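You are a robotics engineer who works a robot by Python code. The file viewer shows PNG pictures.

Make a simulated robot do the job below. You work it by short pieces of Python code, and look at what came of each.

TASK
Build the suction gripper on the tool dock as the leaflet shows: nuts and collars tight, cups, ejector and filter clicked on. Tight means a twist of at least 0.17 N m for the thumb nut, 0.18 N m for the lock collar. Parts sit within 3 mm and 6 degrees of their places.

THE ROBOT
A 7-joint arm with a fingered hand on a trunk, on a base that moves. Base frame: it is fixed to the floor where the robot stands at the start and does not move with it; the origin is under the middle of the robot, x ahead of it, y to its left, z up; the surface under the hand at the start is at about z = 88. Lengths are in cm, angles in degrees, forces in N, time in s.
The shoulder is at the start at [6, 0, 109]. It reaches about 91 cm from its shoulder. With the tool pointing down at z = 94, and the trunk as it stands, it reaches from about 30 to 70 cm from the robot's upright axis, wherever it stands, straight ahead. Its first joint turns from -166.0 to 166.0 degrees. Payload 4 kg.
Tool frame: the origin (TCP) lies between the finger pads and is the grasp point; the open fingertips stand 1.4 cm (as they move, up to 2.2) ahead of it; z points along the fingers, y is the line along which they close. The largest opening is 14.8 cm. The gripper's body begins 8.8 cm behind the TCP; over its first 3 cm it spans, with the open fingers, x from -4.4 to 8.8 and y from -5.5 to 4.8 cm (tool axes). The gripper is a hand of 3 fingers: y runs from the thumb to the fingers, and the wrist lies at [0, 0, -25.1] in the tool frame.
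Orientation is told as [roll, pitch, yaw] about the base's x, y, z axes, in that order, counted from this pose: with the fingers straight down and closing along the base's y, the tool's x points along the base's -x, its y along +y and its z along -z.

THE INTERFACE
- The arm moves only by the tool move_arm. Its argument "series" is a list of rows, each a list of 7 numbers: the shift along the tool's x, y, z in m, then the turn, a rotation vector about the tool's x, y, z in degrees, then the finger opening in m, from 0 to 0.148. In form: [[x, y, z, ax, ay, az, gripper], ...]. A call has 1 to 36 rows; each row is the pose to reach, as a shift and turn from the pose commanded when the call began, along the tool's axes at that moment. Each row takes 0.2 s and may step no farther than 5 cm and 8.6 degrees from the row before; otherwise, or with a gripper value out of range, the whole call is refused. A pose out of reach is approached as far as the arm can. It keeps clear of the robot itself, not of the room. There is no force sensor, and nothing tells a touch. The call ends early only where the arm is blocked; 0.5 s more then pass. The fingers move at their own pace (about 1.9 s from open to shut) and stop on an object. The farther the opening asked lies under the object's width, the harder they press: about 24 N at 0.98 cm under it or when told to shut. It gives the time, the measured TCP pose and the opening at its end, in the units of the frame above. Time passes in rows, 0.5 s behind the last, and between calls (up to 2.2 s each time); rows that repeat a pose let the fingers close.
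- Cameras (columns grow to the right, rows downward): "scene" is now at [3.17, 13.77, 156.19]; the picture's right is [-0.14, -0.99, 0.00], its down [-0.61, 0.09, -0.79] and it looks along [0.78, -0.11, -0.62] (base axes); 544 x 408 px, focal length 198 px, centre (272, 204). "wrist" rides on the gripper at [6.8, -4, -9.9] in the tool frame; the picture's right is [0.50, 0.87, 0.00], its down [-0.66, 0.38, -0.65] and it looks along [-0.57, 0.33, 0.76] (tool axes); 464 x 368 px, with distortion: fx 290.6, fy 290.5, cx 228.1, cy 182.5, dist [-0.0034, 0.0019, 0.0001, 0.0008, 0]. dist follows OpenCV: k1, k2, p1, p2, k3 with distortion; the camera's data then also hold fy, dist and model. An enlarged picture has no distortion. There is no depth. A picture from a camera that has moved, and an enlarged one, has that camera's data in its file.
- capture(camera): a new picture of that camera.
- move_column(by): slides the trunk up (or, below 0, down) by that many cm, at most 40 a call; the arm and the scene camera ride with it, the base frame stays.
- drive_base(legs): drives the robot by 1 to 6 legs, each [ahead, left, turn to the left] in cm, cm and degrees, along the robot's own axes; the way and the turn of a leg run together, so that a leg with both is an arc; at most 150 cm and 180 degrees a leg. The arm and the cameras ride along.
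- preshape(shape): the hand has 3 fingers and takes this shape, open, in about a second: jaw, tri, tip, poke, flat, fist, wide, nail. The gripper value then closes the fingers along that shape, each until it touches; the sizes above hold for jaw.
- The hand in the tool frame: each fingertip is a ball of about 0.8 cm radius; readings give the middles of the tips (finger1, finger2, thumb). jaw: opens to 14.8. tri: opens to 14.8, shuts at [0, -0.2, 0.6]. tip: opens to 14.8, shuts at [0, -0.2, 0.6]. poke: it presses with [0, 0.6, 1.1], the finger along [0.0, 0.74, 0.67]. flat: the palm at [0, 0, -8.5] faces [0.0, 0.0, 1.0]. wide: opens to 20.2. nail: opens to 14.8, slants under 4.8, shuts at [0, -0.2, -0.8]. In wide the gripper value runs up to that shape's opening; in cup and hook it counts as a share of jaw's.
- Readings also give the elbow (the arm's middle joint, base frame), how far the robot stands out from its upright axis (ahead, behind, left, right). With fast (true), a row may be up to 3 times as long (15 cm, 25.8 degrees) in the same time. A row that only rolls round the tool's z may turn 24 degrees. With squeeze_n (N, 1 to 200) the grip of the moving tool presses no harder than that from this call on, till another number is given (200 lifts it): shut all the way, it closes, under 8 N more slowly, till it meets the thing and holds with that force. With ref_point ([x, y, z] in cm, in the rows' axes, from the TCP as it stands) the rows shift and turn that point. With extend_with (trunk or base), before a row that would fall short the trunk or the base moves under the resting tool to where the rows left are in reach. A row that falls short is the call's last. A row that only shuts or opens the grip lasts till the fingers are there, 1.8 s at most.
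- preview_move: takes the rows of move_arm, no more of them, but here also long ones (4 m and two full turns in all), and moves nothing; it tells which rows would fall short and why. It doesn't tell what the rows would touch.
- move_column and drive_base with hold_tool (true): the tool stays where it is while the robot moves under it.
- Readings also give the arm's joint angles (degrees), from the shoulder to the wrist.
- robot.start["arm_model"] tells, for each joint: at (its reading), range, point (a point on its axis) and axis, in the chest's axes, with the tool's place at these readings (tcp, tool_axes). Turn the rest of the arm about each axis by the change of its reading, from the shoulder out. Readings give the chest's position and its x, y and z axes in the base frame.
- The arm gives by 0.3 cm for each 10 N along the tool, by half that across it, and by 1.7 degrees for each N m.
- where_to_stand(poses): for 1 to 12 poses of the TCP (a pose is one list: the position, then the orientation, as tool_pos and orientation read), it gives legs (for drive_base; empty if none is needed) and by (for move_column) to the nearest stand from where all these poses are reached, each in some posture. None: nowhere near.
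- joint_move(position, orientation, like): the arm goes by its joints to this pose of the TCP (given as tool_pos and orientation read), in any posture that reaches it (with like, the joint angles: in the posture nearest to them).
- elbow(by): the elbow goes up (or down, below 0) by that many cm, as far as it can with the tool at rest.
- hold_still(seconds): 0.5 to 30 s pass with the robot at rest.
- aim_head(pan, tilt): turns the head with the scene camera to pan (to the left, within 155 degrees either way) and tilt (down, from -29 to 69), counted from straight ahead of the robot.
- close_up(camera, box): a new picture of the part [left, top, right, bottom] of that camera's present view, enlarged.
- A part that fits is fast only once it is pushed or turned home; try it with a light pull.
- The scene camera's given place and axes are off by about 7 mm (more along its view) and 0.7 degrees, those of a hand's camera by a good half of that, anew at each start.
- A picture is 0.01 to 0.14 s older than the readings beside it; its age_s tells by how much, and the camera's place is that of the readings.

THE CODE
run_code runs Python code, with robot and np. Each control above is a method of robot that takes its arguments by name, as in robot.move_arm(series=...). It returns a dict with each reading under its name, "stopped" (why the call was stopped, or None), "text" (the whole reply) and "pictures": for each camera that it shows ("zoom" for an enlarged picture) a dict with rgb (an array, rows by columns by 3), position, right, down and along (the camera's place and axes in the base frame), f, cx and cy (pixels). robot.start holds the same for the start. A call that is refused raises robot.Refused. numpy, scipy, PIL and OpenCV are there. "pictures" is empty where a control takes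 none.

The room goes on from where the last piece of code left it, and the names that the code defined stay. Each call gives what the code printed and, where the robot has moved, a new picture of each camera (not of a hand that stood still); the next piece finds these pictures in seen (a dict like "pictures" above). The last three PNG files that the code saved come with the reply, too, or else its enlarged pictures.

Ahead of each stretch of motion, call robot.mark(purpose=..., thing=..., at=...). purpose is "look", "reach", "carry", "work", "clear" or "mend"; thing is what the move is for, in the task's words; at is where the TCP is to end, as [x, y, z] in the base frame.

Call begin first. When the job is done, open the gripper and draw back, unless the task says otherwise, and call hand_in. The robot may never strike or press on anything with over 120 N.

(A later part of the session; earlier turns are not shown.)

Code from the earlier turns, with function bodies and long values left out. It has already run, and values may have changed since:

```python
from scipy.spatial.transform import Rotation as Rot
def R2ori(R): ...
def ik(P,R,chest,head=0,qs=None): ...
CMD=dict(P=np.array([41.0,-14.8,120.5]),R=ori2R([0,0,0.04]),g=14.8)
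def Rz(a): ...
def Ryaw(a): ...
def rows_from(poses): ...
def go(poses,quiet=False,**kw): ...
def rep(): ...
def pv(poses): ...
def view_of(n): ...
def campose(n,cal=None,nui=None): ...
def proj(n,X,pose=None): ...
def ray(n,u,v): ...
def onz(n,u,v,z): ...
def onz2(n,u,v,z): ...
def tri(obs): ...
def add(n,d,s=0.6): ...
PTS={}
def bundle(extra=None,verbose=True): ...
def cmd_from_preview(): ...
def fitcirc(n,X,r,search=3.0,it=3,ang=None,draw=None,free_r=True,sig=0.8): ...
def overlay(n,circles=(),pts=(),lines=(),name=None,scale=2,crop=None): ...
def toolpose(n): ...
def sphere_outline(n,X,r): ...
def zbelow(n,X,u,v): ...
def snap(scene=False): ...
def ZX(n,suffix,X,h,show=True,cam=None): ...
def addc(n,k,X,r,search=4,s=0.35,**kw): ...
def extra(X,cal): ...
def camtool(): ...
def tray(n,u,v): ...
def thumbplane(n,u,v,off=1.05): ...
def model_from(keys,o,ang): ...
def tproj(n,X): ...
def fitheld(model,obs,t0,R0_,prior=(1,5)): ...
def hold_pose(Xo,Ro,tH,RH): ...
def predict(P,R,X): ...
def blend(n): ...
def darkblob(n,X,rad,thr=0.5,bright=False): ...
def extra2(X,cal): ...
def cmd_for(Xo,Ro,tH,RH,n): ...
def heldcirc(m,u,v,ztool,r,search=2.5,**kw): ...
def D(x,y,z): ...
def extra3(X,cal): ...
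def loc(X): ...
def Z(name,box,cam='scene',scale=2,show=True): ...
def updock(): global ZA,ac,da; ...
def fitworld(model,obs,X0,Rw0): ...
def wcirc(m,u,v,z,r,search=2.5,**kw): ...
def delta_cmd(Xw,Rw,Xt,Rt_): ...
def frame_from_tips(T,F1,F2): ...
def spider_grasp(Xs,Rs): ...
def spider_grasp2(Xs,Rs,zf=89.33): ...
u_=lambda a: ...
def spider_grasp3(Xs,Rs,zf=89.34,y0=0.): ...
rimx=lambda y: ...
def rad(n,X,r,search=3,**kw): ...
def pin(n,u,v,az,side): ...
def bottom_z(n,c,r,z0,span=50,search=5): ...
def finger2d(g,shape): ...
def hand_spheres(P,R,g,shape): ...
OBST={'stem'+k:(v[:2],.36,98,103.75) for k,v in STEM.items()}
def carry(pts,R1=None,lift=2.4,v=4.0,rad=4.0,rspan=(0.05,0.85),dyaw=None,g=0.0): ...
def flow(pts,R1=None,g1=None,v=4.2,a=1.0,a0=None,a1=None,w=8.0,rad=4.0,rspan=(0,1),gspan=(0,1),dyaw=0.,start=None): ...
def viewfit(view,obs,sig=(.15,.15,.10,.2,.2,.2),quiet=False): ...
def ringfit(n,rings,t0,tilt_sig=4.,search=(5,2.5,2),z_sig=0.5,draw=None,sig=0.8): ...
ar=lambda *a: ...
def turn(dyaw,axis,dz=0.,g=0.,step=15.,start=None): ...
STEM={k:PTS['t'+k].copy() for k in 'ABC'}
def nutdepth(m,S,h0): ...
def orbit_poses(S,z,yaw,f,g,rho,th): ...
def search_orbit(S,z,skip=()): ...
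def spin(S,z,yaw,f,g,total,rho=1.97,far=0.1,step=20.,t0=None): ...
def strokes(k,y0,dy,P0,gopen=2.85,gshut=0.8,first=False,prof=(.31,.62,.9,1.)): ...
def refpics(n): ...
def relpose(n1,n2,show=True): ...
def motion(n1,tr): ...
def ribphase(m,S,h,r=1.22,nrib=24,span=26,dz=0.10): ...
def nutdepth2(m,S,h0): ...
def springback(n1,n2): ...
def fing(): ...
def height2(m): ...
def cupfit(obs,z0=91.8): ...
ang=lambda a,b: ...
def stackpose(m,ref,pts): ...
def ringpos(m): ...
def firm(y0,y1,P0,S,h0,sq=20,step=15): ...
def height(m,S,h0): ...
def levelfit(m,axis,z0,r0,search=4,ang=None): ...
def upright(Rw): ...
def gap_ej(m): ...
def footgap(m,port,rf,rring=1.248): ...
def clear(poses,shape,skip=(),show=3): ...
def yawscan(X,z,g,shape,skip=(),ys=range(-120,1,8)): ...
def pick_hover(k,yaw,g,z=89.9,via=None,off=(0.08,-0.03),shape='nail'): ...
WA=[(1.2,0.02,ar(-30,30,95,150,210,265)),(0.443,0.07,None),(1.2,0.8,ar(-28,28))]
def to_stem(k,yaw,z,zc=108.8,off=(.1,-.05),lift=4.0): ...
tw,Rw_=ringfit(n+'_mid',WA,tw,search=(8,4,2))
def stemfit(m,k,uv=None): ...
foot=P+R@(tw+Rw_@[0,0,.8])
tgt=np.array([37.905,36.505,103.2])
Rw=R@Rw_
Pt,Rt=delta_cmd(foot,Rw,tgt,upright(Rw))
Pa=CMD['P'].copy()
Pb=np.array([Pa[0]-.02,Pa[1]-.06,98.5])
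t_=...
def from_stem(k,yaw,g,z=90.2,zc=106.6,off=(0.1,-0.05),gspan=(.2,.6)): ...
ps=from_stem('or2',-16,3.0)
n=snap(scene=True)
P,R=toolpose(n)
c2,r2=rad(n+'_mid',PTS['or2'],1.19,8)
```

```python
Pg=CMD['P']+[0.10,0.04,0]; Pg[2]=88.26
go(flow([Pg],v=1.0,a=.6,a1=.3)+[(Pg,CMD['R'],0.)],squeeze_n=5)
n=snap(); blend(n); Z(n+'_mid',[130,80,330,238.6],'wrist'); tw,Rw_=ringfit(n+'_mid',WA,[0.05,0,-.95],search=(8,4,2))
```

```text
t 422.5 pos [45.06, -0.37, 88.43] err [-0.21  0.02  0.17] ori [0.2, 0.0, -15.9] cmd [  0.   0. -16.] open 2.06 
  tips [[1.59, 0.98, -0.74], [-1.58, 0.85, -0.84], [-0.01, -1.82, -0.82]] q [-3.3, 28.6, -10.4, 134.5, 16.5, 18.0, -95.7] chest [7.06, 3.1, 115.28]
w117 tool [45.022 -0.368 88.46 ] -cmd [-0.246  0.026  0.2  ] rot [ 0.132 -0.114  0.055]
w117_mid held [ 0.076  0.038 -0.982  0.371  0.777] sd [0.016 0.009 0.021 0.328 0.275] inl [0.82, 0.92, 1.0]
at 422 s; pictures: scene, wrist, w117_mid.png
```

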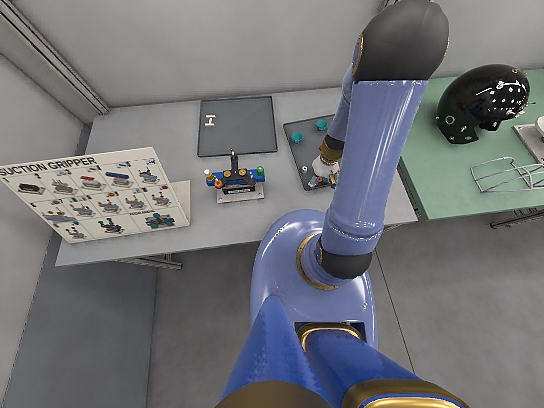

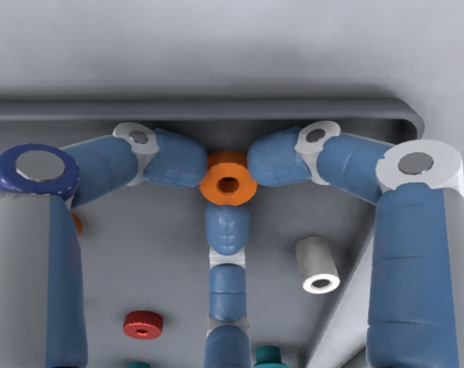

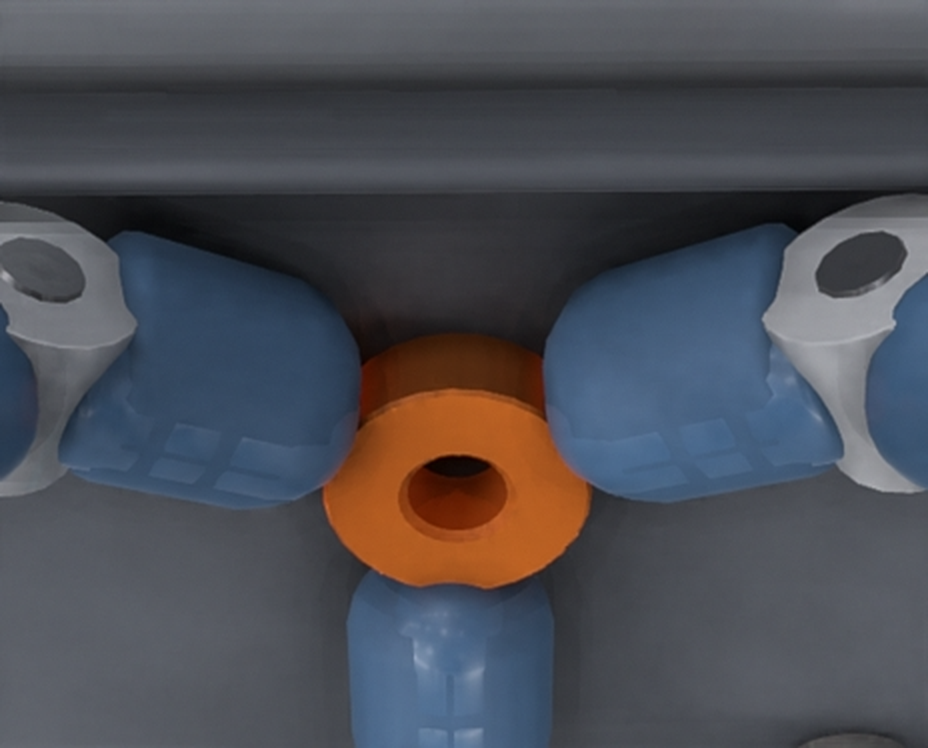

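```python
def to_stem(k,yaw,z,zc=108.6,off=(.1,0.),lift=5.0,a0=.45):
    S=STEM[k]; P0=CMD['P'].copy(); Ph=np.array([S[0]+off[0],S[1]+off[1],z]); d=Ph[:2]-P0[:2]; L=np.linalg.norm(d)
    mid=np.r_[P0[:2]+d/L*min(0.45*L,max(5,L-16)),zc-0.8]
    return flow([P0+[0,0,lift],mid,np.r_[Ph[:2],zc],Ph],R1=Ryaw(yaw),rad=[2.5,7,1.7],a0=a0,a1=.7,rspan=(.12,.85))
def align(n,k,model,t0,thick,show=True,hole=(.443,.07),scene=True):
    m=n+'_mid'; t,Rr=ringfit(m,model,t0,search=(10,5,2.5,2)); tip,pad=stemfit(m,k)
    P,R=toolpose(n); foot=P+R@(t+Rr@[0,0,thick]); top=P+R@t; Rw=R@Rr
    tgt=tip[:2]*.7+pad[:2]*.3 if np.linalg.norm(tip[:2]-pad[:2])<.15 else tip[:2]
    print('foot',foot.round(3),'axis',(Rw@[0,0,1]).round(3),'d',(tgt-foot[:2]).round(3),'tool-cmd',(P-CMD['P']).round(2))
    if scene:
        s='s'+n[1:]+'_dock'; ts,_=stemfit(s,k); ws,rr,rms,sh=fitcirc(s,top-[0,0,hole[1]]+np.r_[ts[:2]-tip[:2],0],hole[0],5); print('scene: stem-part',(ts-ws)[:2].round(3),'r %.2f used %.2f'%(rr,sh),'wrist',(tip-top)[:2].round(3))
    return dict(t=t,Rr=Rr,foot=foot,Rw=Rw,tgt=tgt)
OBST.pop('or2'); ps=to_stem('A',-24,106.6,off=(.15,.08))
print(len(ps),clear([(p,R_,2.2) for p,R_,g in ps],'nail'))
robot.mark(purpose='carry',thing='second washer',at=[float(STEM['A'][0]),float(STEM['A'][1]),98.5])
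go(ps)
n=snap(scene=True); blend(n); Z(n+'_mid',[130,50,330,208.6],'wrist'); ZX('s'+n[1:],'dock',STEM['A'],20)
A_=align(n,'A',WA,tw+[0,-.05,-.05],.8)
```

```text
18 [('rimN', (0.41, 0)), ('rimL', (1.96, 0)), ('wh3', (2.74, 0))]
t 426.4 pos [48.44, 32.14, 106.62] err [-0.13  0.02  0.02] ori [-0.1, -0.1, -23.9] cmd [  0.   0. -24.] open 2.15 
  tips [[1.53, 0.91, -0.89], [-1.5, 0.77, -0.84], [0.03, -1.92, -0.99]] q [-44.9, 22.5, -6.9, 98.3, 3.0, 59.4, -29.2] chest [7.08, 3.02, 115.44]
w118 tool [ 48.496  32.22  106.741] -cmd [-0.07   0.103  0.141] rot [-0.084 -0.014  0.13 ]
w118_mid held [ 0.058 -0.026 -1.061  0.986  1.125] sd [0.016 0.009 0.021 0.31  0.265] inl [0.84, 0.97, 1.0]
w118_mid tip [ 48.407  32.04  103.85 ] 0.94 pad [48.357 32.032 98.47 ] r 1.38 0.55
foot [ 48.433  32.142 106.901] axis [-0.025 -0.009 -1.   ] d [-0.041 -0.104] tool-cmd [-0.05  0.03  0.04]
s118_dock tip [ 48.42   32.058 103.85 ] 1.0 pad [48.366 32.03  98.47 ] r 1.37 0.75
scene: stem-part [-0.036 -0.105] r 0.45 used 1.00 wrist [-0.046 -0.109]
at 426 s; pictures: scene, wrist, w118_mid.png, s118_dock.png
```

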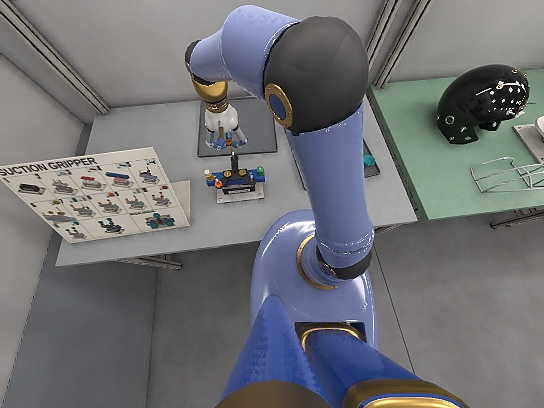

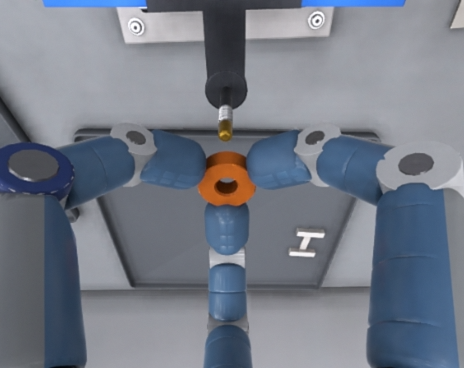

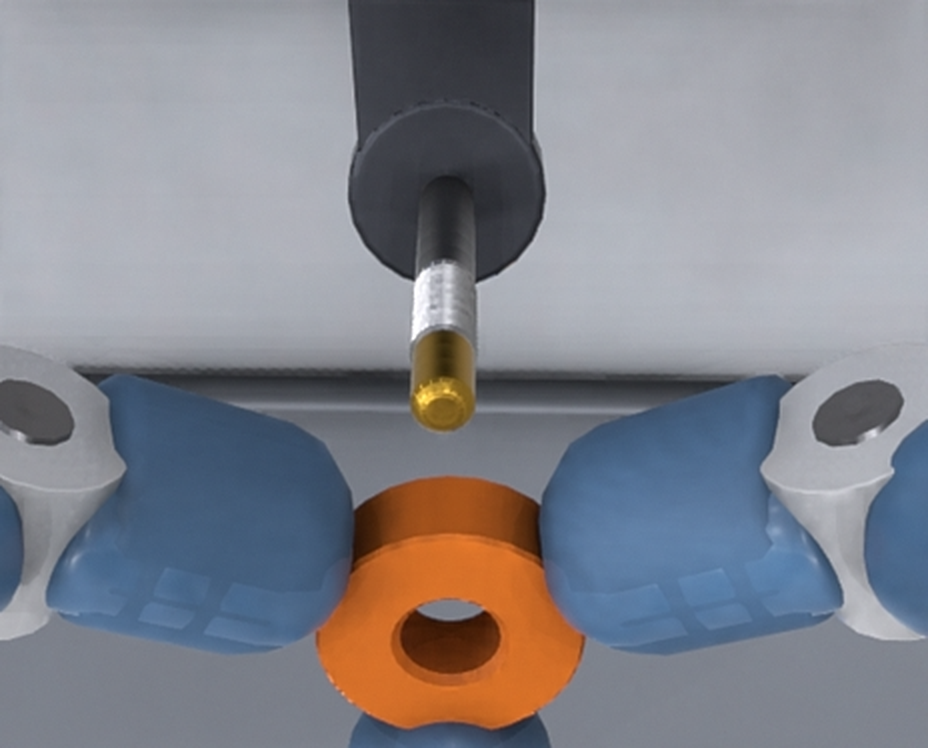

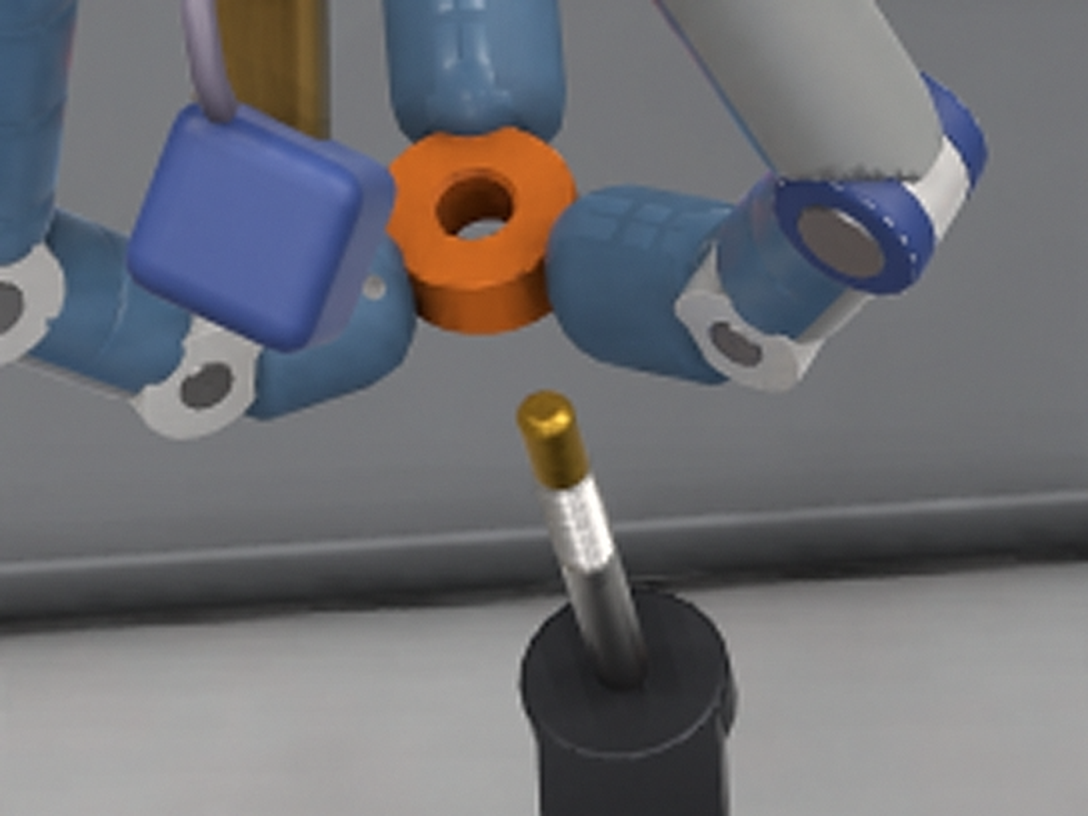

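```python
def thread_on(A_,zend,ztip=103.97,maxtilt=2.2,vmax=1.1,vslow=.33):
    """foot of the held part over the tip, slowly; then on down to zend"""
    Rw=A_['Rw']; tilt=np.degrees(np.arccos(-(Rw@[0,0,1])[2])); Rt=upright(Rw) if tilt>maxtilt else Rw; z0=A_['foot'][2]
    zs=[]; z=z0; v=0.
    while z>zend+1e-3:
        lim=min(vmax,np.sqrt(vslow**2+2*.35*max(0,z-(ztip+.45))) if z>ztip-.5 else np.sqrt(vslow**2+2*.35*(ztip-.5-z)),max(.15,np.sqrt(2*.2*(z-zend))-.1))
        v=min(v+.35,lim); z=max(zend,z-v); zs.append(z)
    Pt,Rc=delta_cmd(A_['foot'],Rw,np.r_[A_['tgt'],z0],Rt); rv=Rot.from_matrix(Rc@CMD['R'].T).as_rotvec(); out=[]
    for i,z in enumerate(zs):
        f=min(1,(i+1)/3); out.append((CMD['P']+(Pt-CMD['P'])*f+[0,0,z-z0],Rot.from_rotvec(rv*f).as_matrix()@CMD['R'],0.))
    return out
ps=thread_on(A_,98.78); print(len(ps),[round(p[2],2) for p,_,_ in ps]); ps+=[(ps[-1][0],ps[-1][1],3.3)]
go(ps,squeeze_n=5)
n=snap(scene=True); blend(n); Z(n+'_mid',[130,80,330,238.6],'wrist')
P,R=toolpose(n); t_,R_=ringfit(n+'_mid',[(1.2,0.02,ar(-40,40,75,150,210,285)),(1.2,0.8,ar(-28,28))],(np.r_[STEM['A'][:2],99.27]-P)@R,search=(10,4,2)); print('washer top',P+R@t_)
```

```text
15 [np.float64(106.25), np.float64(105.55), np.float64(104.5), np.float64(103.89), np.float64(103.56), np.float64(103.23), np.float64(102.9), np.float64(102.35), np.float64(101.52), np.float64(100.52), np.float64(99.72), np.float64(99.11), np.float64(98.71), np.float64(98.51), np.float64(98.48)]
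t 430.6 pos [48.53, 32.02, 98.53] err [0.01 0.01 0.05] ori [-0.1, -0.2, -23.9] cmd [  0.   0. -24.] open 3.24 
  tips [[2.16, 1.21, -0.86], [-2.05, 1.25, -0.83], [0.07, -2.38, -0.79]] q [-43.8, 29.3, -5.7, 103.9, 3.7, 47.0, -29.8] chest [7.08, 3.01, 115.44]
w119 tool [48.414 32.094 98.526] -cmd [-0.11   0.081  0.048] rot [-0.065 -0.127  0.207]
w119_mid held [ 0.028 -0.06  -0.855  0.638  0.787] sd [0.015 0.009 0.021 0.311 0.283] inl [0.98, 1.0]
washer top [48.446 31.992 99.359]
at 431 s; pictures: scene, wrist, w119_mid.png
```

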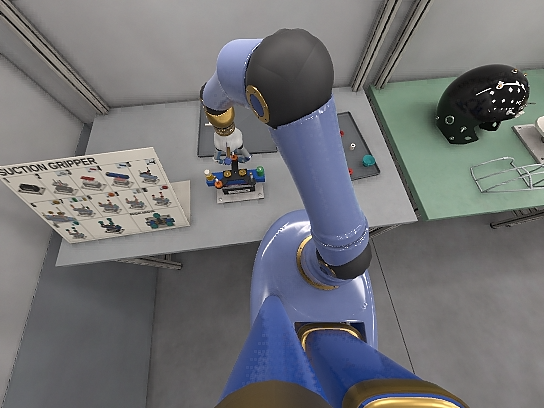

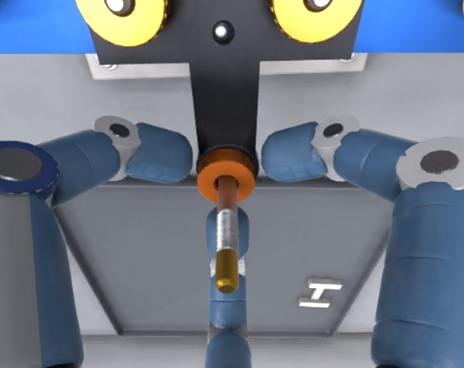

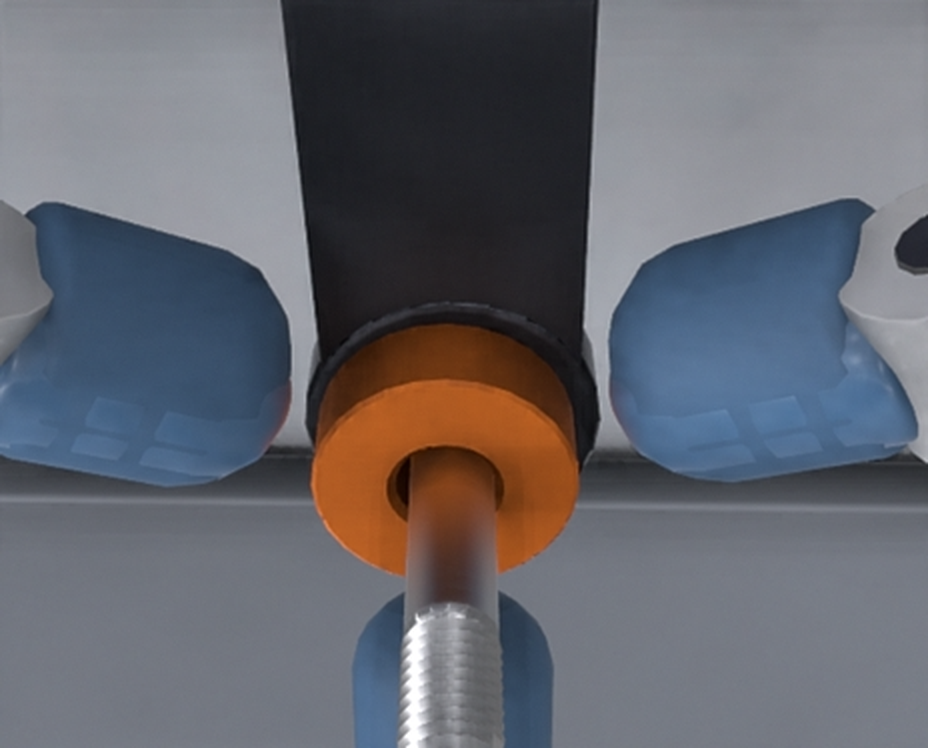

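```python
OBST['washA']=(STEM['A'][:2],1.2,98.4,99.3)
ps=from_stem('or1',-62,3.2,off=(.12,-.03)); print(len(ps),clear(ps,'nail',skip=('or1',)))
robot.mark(purpose='reach',thing='third washer',at=[float(PTS['or1'][0]),float(PTS['or1'][1]),88.4])
go(ps)
n=snap(scene=False); blend(n); Z(n+'_mid',[130,80,330,238.6],'wrist')
P,R=toolpose(n); c2,r2,rms,sh=fitcirc(n+'_mid',PTS['or1'],1.19,8); d=c2-P; print('world offset',d,r2,sh)
assert sh>.7 and np.linalg.norm(d[:2])<.4
Pg=CMD['P']+[d[0],d[1],0]; Pg[2]=88.26
go(flow([Pg],v=1.0,a=.6,a1=.3)+[(Pg,CMD['R'],0.)],squeeze_n=5)
n=snap(); blend(n); Z(n+'_mid',[130,80,330,238.6],'wrist'); tw,Rw_=ringfit(n+'_mid',WA,[0.05,0,-.95],search=(8,4,2))
```

```text
20 [('washA', (0.41, 0)), ('stemA', (1.14, 2)), ('colA', (1.85, 19))]
t 434.8 pos [50.45, -7.94, 90.29] err [0.05 0.1  0.09] ori [0.1, 0.1, -62.0] cmd [  0.   0. -62.] open 3.25 
  tips [[2.16, 1.21, -0.86], [-2.05, 1.25, -0.83], [0.07, -2.38, -0.79]] q [1.1, 32.7, -18.2, 121.0, 20.6, 29.1, -62.8] chest [7.08, 2.99, 115.45]
w120 tool [50.39  -8.007 90.382] -cmd [-0.009  0.03   0.182] rot [ 0.112 -0.169  0.161]
world offset [-0.062 -0.025 -0.982] 1.2022247019657375 0.9305555555555556
t 436.7 pos [50.3, -8.09, 88.41] err [-0.04 -0.03  0.15] ori [0.2, 0.0, -62.0] cmd [  0.   0. -62.] open 2.14 
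  tips [[1.64, 1.0, -0.74], [-1.64, 1.05, -0.78], [0.0, -1.77, -0.79]] q [2.7, 35.2, -16.4, 121.1, 21.8, 26.3, -64.0] chest [7.06, 3.0, 115.45]
w121 tool [50.333 -7.991 88.299] -cmd [-0.004  0.07   0.039] rot [ 0.099 -0.309  0.139]
w121_mid held [ 0.037  0.075 -1.02   0.66   0.683] sd [0.017 0.01  0.023 0.288 0.306] inl [0.89, 0.87, 0.87]
at 437 s; pictures: scene, wrist, w120_mid.png, w121_mid.png
```

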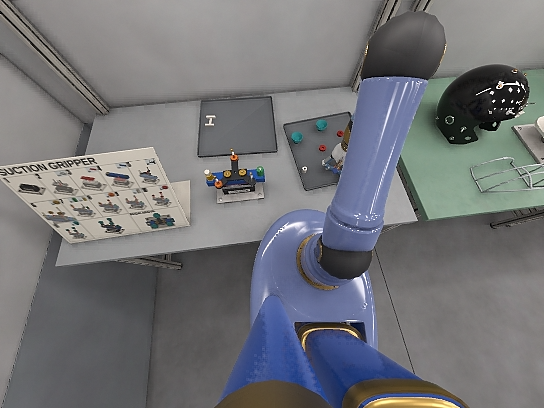

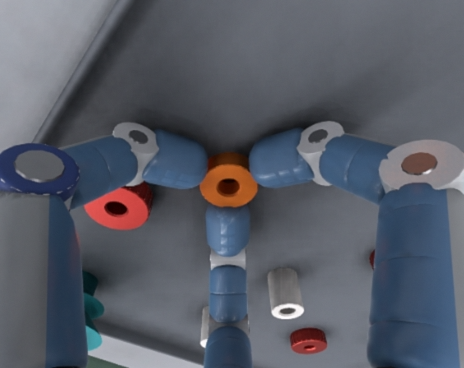

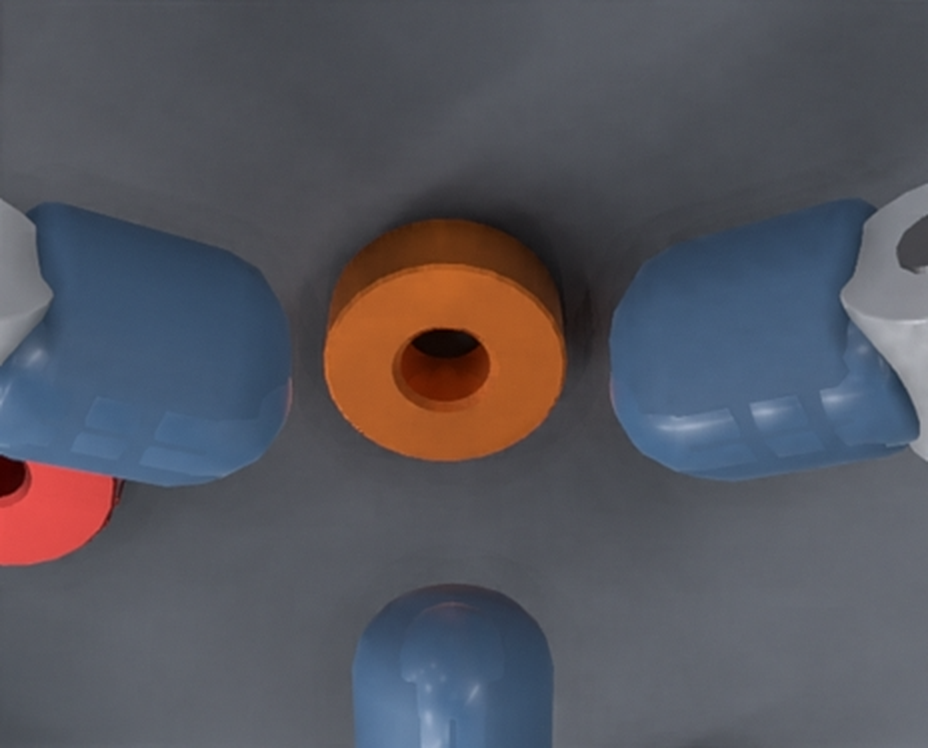

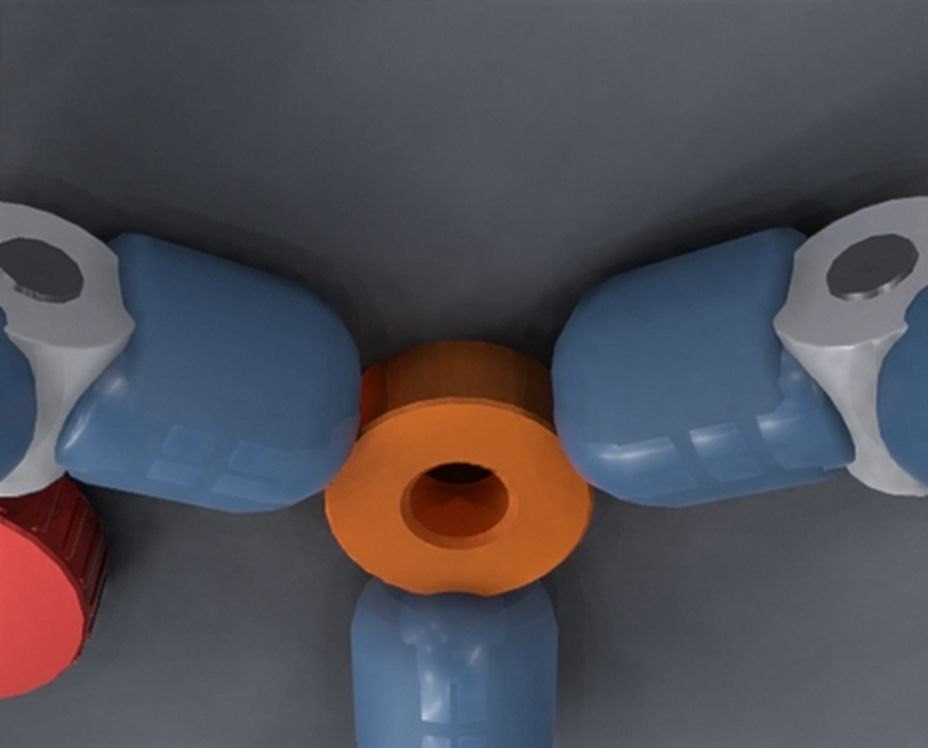

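```python
OBST.pop('or1'); ps=to_stem('B',-24,106.6,off=(.13,0.0))
print(len(ps),clear([(p,R_,2.2) for p,R_,g in ps],'nail'))
robot.mark(purpose='carry',thing='third washer',at=[float(STEM['B'][0]),float(STEM['B'][1]),98.5])
go(ps)
n=snap(scene=True); blend(n); Z(n+'_mid',[130,50,330,208.6],'wrist'); ZX('s'+n[1:],'dock',STEM['B'],20)
A_=align(n,'B',WA,tw+[0,-.08,-.05],.8)
```

```text
18 [('colA', (1.06, 0)), ('rimN', (1.36, 0)), ('wh2', (2.66, 0))]
t 440.6 pos [39.36, 25.17, 106.65] err [-0.05 -0.03  0.05] ori [0.2, 0.0, -24.1] cmd [  0.   0. -24.] open 2.0 
  tips [[1.67, 0.86, -0.92], [-1.57, 0.72, -0.82], [0.0, -1.77, -0.79]] q [-40.6, 4.9, -0.5, 122.9, 0.0, 52.0, -25.8] chest [7.08, 3.01, 115.46]
w122 tool [ 39.372  25.095 106.631] -cmd [-0.035 -0.108  0.031] rot [ 0.182 -0.208 -0.023]
w122_mid held [ 0.035  0.004 -1.044  0.151  1.723] sd [0.016 0.009 0.021 0.303 0.265] inl [0.91, 0.97, 0.87]
w122_mid tip [ 39.31   25.115 103.85 ] 1.0 pad [39.231 25.092 98.47 ] r 1.38 0.84
foot [ 39.333  25.193 106.865] axis [-0.027  0.012 -1.   ] d [-0.047 -0.085] tool-cmd [-0.02 -0.04  0.02]
s122_dock tip [ 39.363  25.232 103.85 ] 0.26 pad [39.252 25.193 98.47 ] r 1.37 0.76
scene: stem-part [ 0.031 -0.049] r 0.45 used 0.72 wrist [-0.044 -0.069]
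at 441 s; pictures: scene, wrist, w122_mid.png, s122_dock.png
```

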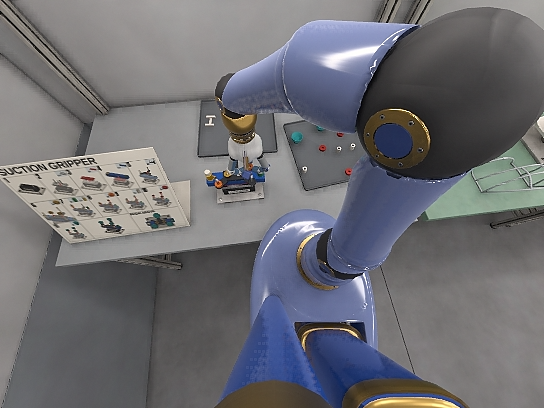

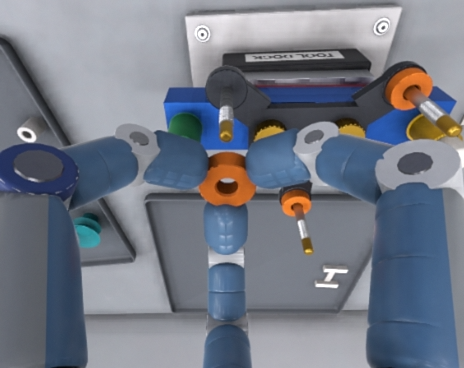

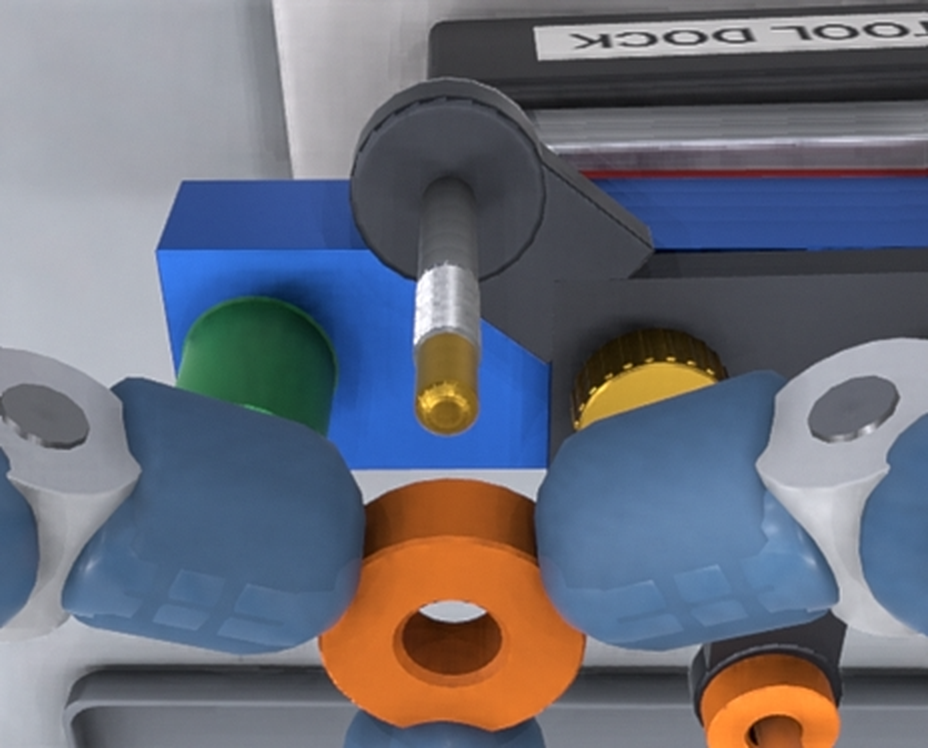

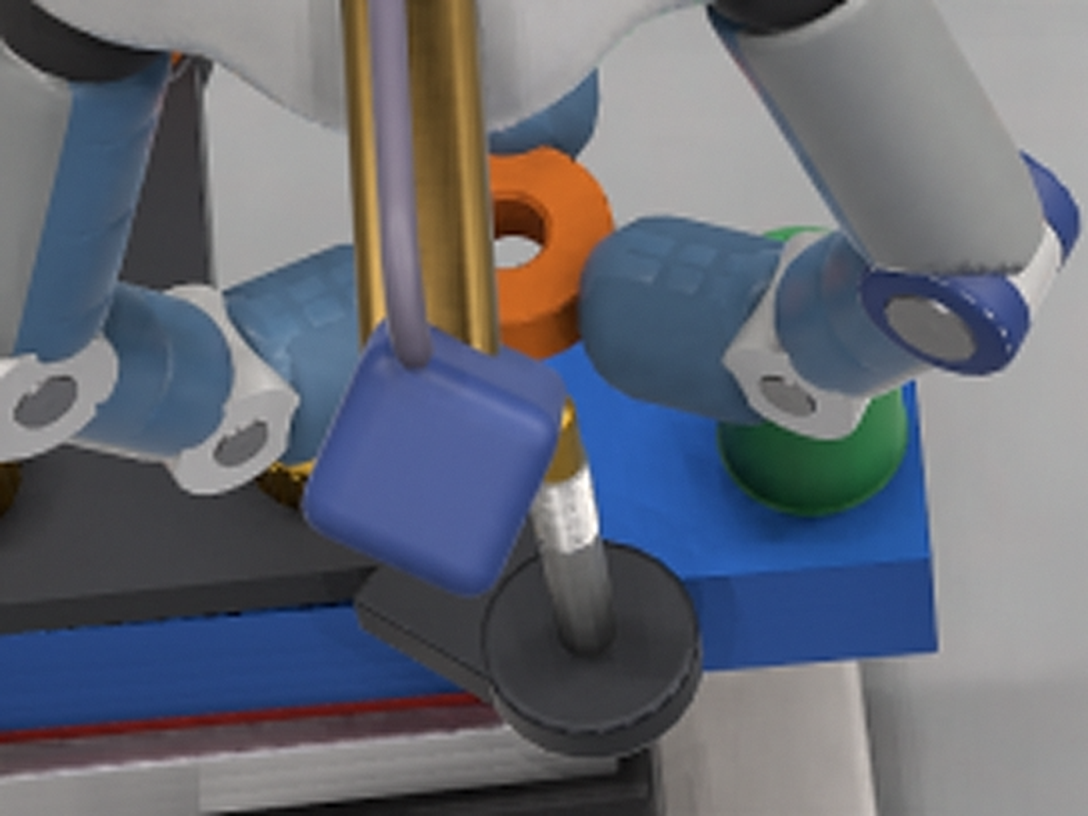

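```python
ps=thread_on(A_,98.76); ps+=[(ps[-1][0],ps[-1][1],3.3)]; print(clear(ps,'nail',skip=('stemB',)))
go(ps,squeeze_n=5)
n=snap(scene=True); blend(n); Z(n+'_mid',[130,80,330,238.6],'wrist')
P,R=toolpose(n); t_,R_=ringfit(n+'_mid',[(1.2,0.02,ar(-40,40,75,150,210,285)),(1.2,0.8,ar(-28,28))],(np.r_[STEM['B'][:2],99.27]-P)@R,search=(10,4,2)); print('washer top',P+R@t_)
OBST['washB']=(STEM['B'][:2],1.2,98.4,99.3)
for k,z in (('wh1',89.2),('wh2',89.2),('wh3',89.45)): print(k); yawscan(PTS[k],z,2.7,'nail',(k,))
```

```text
[('ejector', (0.69, 14)), ('nutR', (1.04, 15)), ('studR', (1.87, 14))]
t 445.1 pos [39.31, 25.23, 98.55] err [-0.05  0.11  0.05] ori [0.2, 0.0, -24.1] cmd [  0.   0. -24.] open 3.27 
  tips [[2.12, 1.2, -0.92], [-2.1, 1.25, -0.79], [0.04, -2.51, -0.88]] q [-40.1, 14.1, 0.0, 128.8, 0.0, 36.9, -25.8] chest [7.07, 3.01, 115.46]
w123 tool [39.33  25.319 98.66 ] -cmd [-0.03   0.201  0.164] rot [ 0.234 -0.19  -0.128]
w123_mid held [ 0.053 -0.014 -0.826  0.825  0.816] sd [0.015 0.009 0.02  0.305 0.299] inl [0.95, 1.0]
washer top [39.284 25.203 99.376]
wh1
-120:1.47 -112:1.38 -104:1.37 -96:1.42 -88:1.55 -80:1.47 -72:1.06 -64:0.64 -56:0.26 -48:0.07 -40:0.11 -32:0.37 -24:0.81 -16:1.35 -8:1.62 0:1.47
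wh2
-120:0.43 -112:0.14 -104:0.06 -96:0.22 -88:0.58 -80:0.83 -72:0.78 -64:0.84 -56:1.02 -48:1.33 -40:1.75 -32:2.24 -24:2.01 -16:1.44 -8:0.89 0:0.43
wh3
-120:-0.13 -112:-0.01 -104:0.06 -96:-0.07 -88:-0.20 -80:-0.28 -72:-0.30 -64:-0.30 -56:-0.30 -48:-0.30 -40:-0.30 -32:-0.30 -24:-0.30 -16:-0.29 -8:-0.24 0:-0.13
at 445 s; pictures: scene, wrist, w123_mid.png
```

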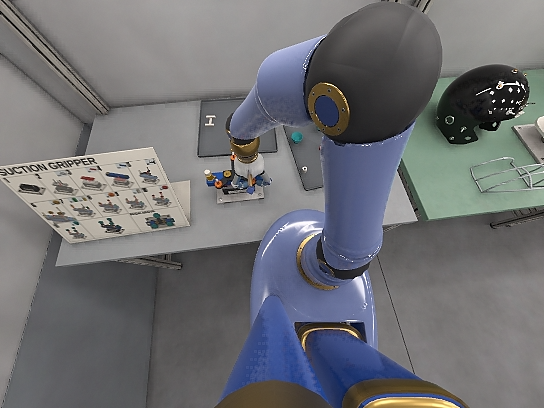

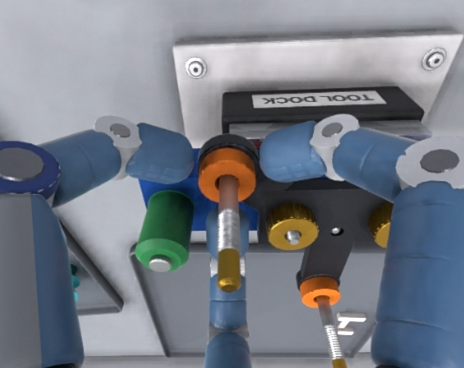

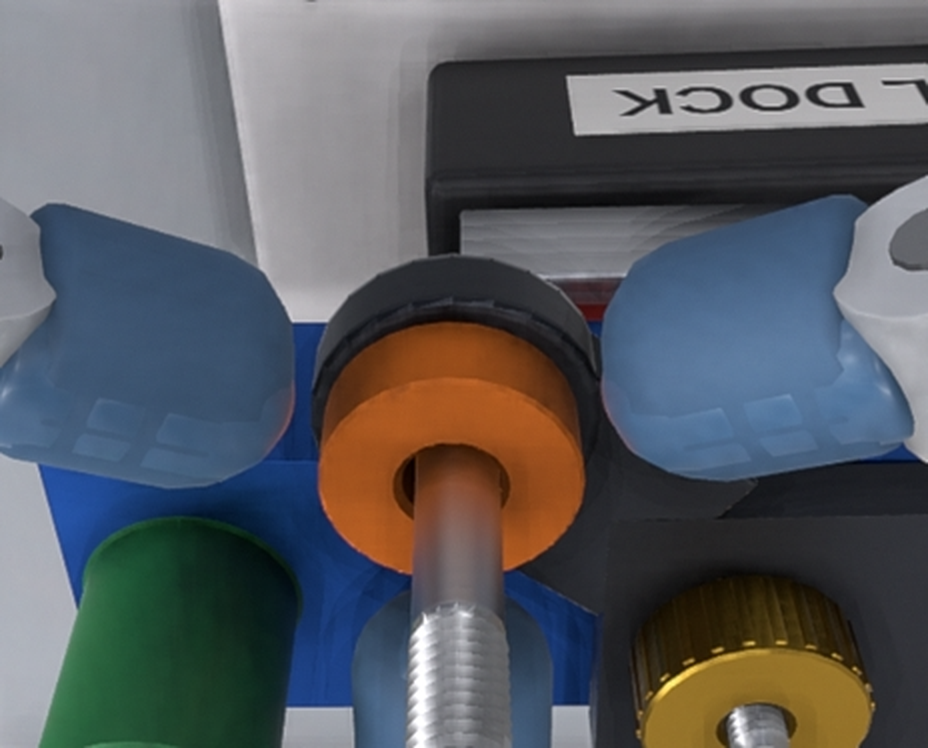

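```python
ps=from_stem('wh2',-24,2.9,z=89.08,off=(.12,-.05)); print(len(ps),clear(ps,'nail',skip=('wh2',)))
robot.mark(purpose='reach',thing='spacer',at=[float(PTS['wh2'][0]),float(PTS['wh2'][1]),89.1])
go(ps)
n=snap(scene=False); blend(n); Z(n+'_mid',[130,100,330,258.6],'wrist')
P,R=toolpose(n); c2,r2,rms,sh=fitcirc(n+'_mid',PTS['wh2'],.895,10); d=c2-P; print('world offset',d,r2,sh)
rad(n+'_mid',c2-[0,0,.07],.44,4)
SP=[(0.897,0.0,None),(0.44,0.07,None),(0.897,2.2,ar(-40,40))]
ringfit(n+'_mid',SP,d@R,draw='a.png')
```

```text
20 [('washB', (0.39, 0)), ('ejector', (0.84, 0)), ('stemB', (1.1, 0))]
t 449.3 pos [58.97, -9.51, 89.09] err [-0.1   0.04  0.01] ori [-0.1, -0.1, -24.0] cmd [  0.   0. -24.] open 2.93 
  tips [[1.94, 1.0, -0.82], [-1.96, 1.19, -0.85], [0.0, -2.22, -0.86]] q [5.6, 42.9, -12.8, 101.1, 14.2, 37.5, -92.3] chest [7.09, 3.0, 115.43]
w124 tool [58.919 -9.391 88.991] -cmd [-0.147  0.162 -0.089] rot [ 0.011 -0.081  0.006]
world offset [-0.004 -0.045  1.632] 0.8999198087288863 0.9722222222222222
w124_mid [59.   -9.55 90.62] -> [59.03 -9.55 90.62] r 0.447 rms 0.28 used 0.96
w124_mid held [ 0.019 -0.062 -1.682  0.186  0.219] sd [0.01  0.005 0.013 0.181 0.148] inl [0.95, 0.7, 1.0]
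at 449 s; pictures: scene, wrist, w124_mid.png, a.png
```

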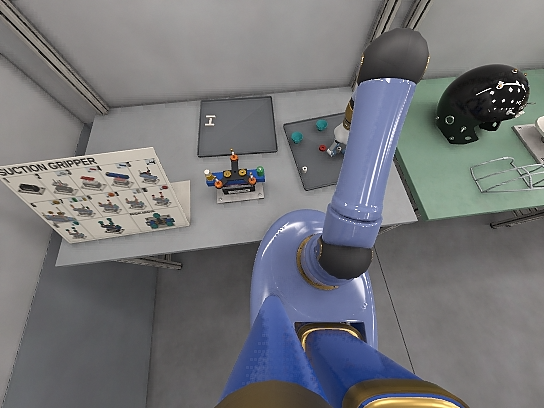

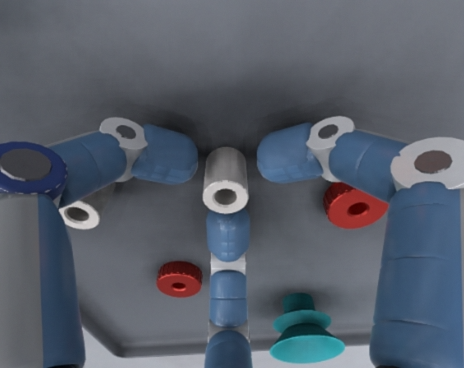

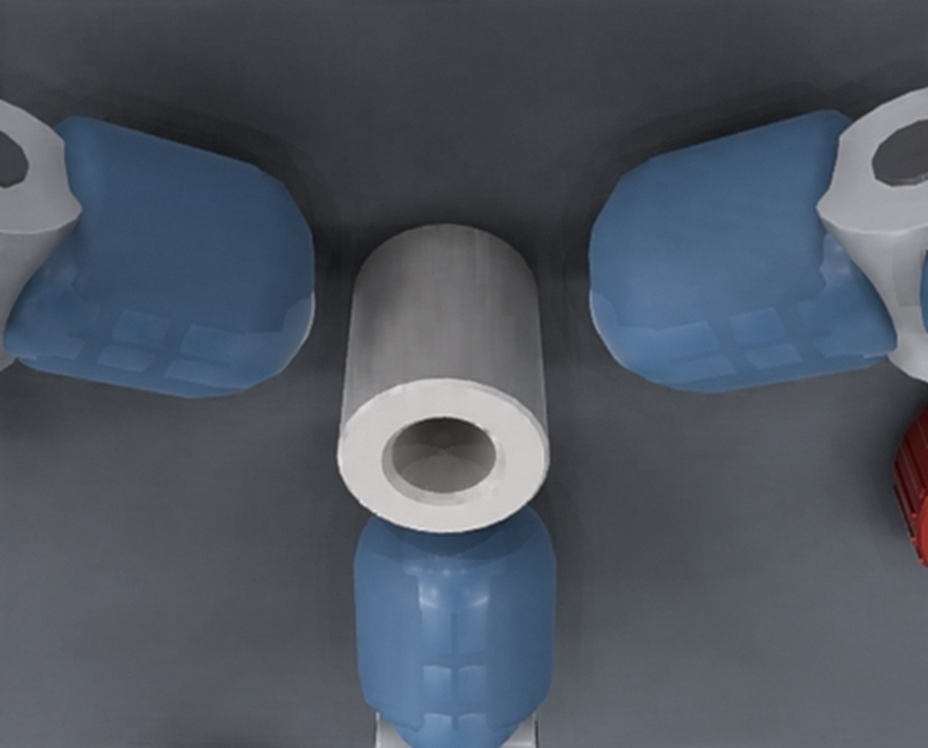

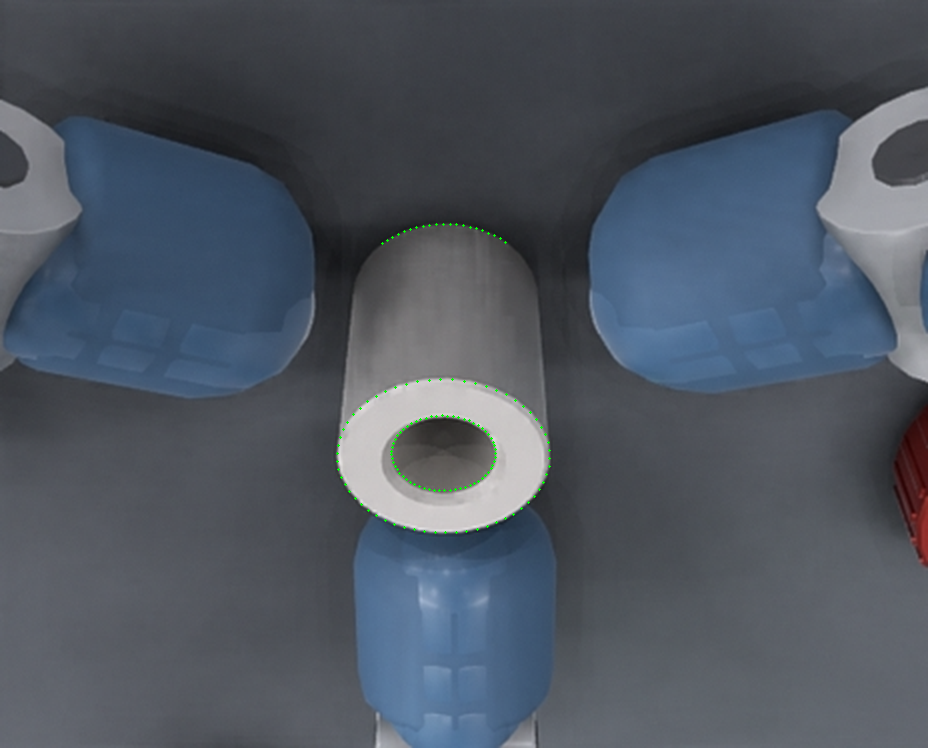

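```python
go([(CMD['P'].copy(),CMD['R'],0.)],squeeze_n=6)
OBST.pop('wh2')
robot.mark(purpose='carry',thing='spacer',at=[38.0,36.47,101.2])
ps=to_stem('C',-24,107.3); print(len(ps),clear(ps[4:],'nail'))
go(ps)
n=snap(True); blend(n); Z(n+'_mid',[130,70,330,228.6],'wrist'); ZX('s'+n[1:],'dock',STEM['C'],20)
```

```text
t 450.8 pos [58.96, -9.5, 89.13] err [-0.11  0.05  0.05] ori [0.0, -0.2, -24.0] cmd [  0.   0. -24.] open 1.48 
  tips [[1.29, 0.73, -0.92], [-1.29, 0.74, -0.91], [0.0, -1.55, -0.91]] q [5.6, 42.8, -12.8, 101.2, 14.2, 37.5, -92.3] chest [7.08, 3.0, 115.43]
21 [('stemC', (3.3, 16)), ('stemB', (5.1, 10)), ('filter', (6.21, 16))]
t 455.4 pos [37.88, 36.61, 107.35] err [-0.12  0.14  0.05] ori [-0.1, -0.2, -24.0] cmd [  0.   0. -24.] open 1.38 
  tips [[1.29, 0.73, -0.92], [-1.29, 0.74, -0.91], [0.05, -1.5, -0.74]] q [-52.8, 15.5, 0.8, 107.2, -0.4, 57.3, -12.1] chest [7.07, 3.01, 115.42]
w125 tool [ 37.962  36.68  107.434] -cmd [-0.038  0.21   0.134] rot [-0.016 -0.1    0.045]
at 455 s; pictures: scene, wrist, w125_mid.png, s125_dock.png
```

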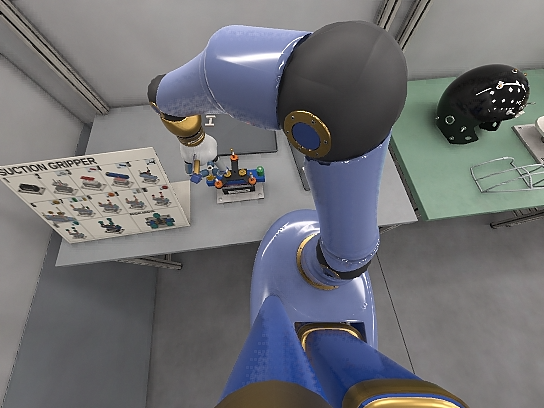

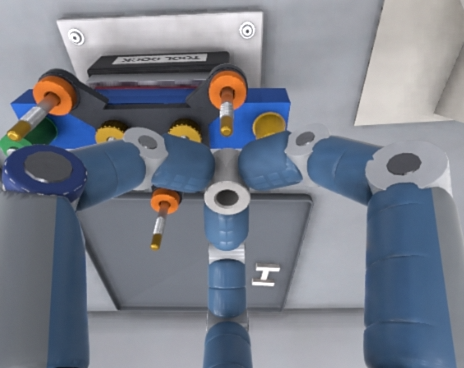

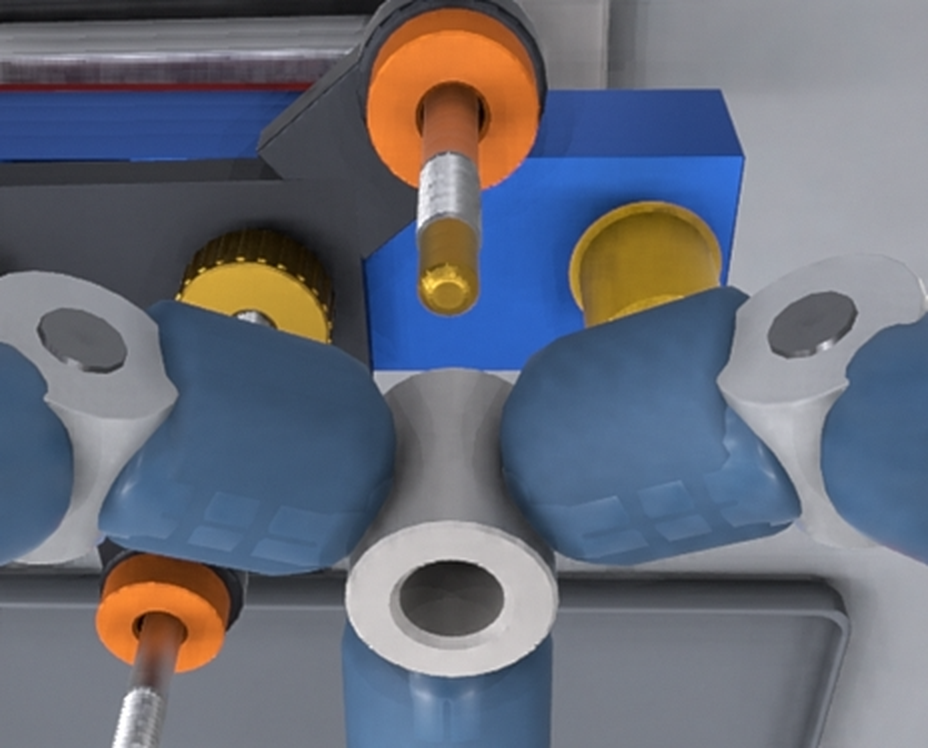

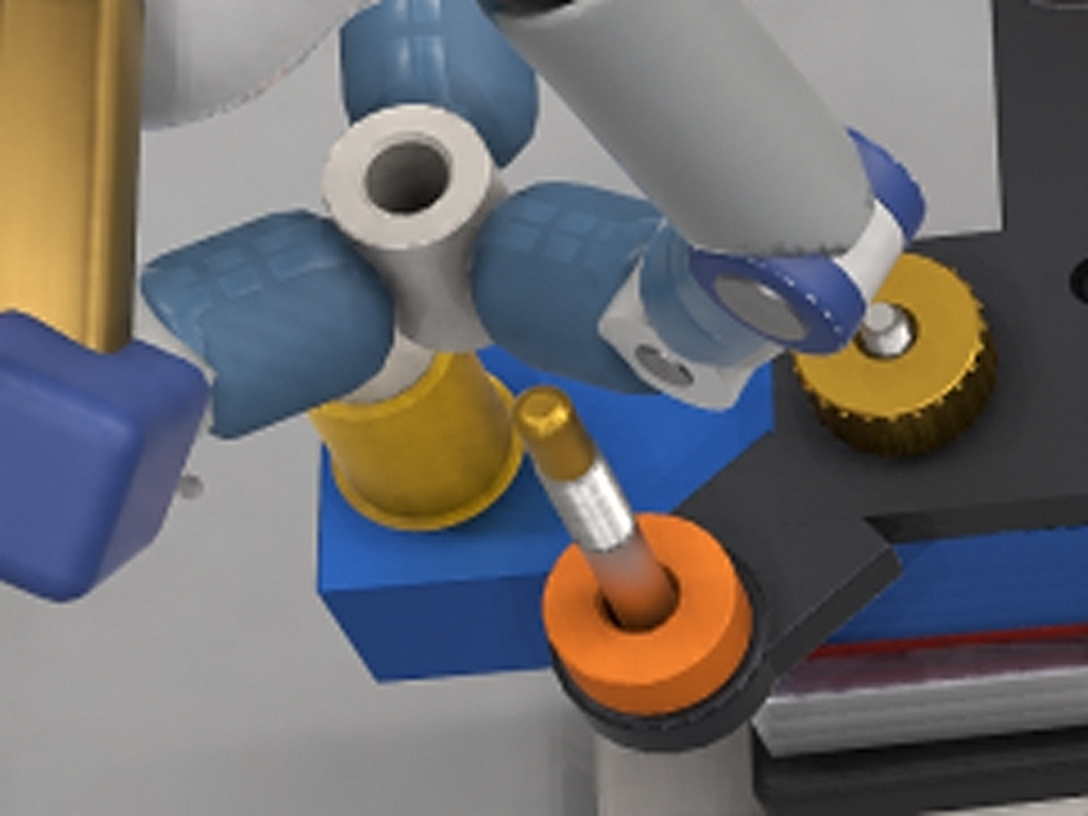

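```python
A_=align(n,'C',SP,np.array([0.02,-0.06,-1.7]),2.2)
ringfit(n+'_mid',SP,A_['t'],draw='d.png');
```

```text
w125_mid held [ 0.065 -0.009 -1.747 -0.725  0.089] sd [0.012 0.007 0.016 0.216 0.206] inl [0.9, 0.8, 0.76]
w125_mid tip [ 37.999  36.518 103.85 ] 1.0 pad [38.127 36.579 98.47 ] r 1.36 0.45
foot [ 37.906  36.602 106.893] axis [ 0.005  0.011 -1.   ] d [ 0.131 -0.066] tool-cmd [-0.04  0.09  0.05]
s125_dock tip [ 37.923  36.529 103.85 ] 0.86 pad [38.031 36.624 98.47 ] r 1.36 0.38
scene: stem-part [ 0.091 -0.036] r 0.45 used 1.00 wrist [ 0.103 -0.06 ]
w125_mid held [ 0.065 -0.009 -1.746 -0.741  0.088] sd [0.012 0.007 0.016 0.22  0.207] inl [0.9, 0.82, 0.76]
at 455 s; pictures: d.png
```

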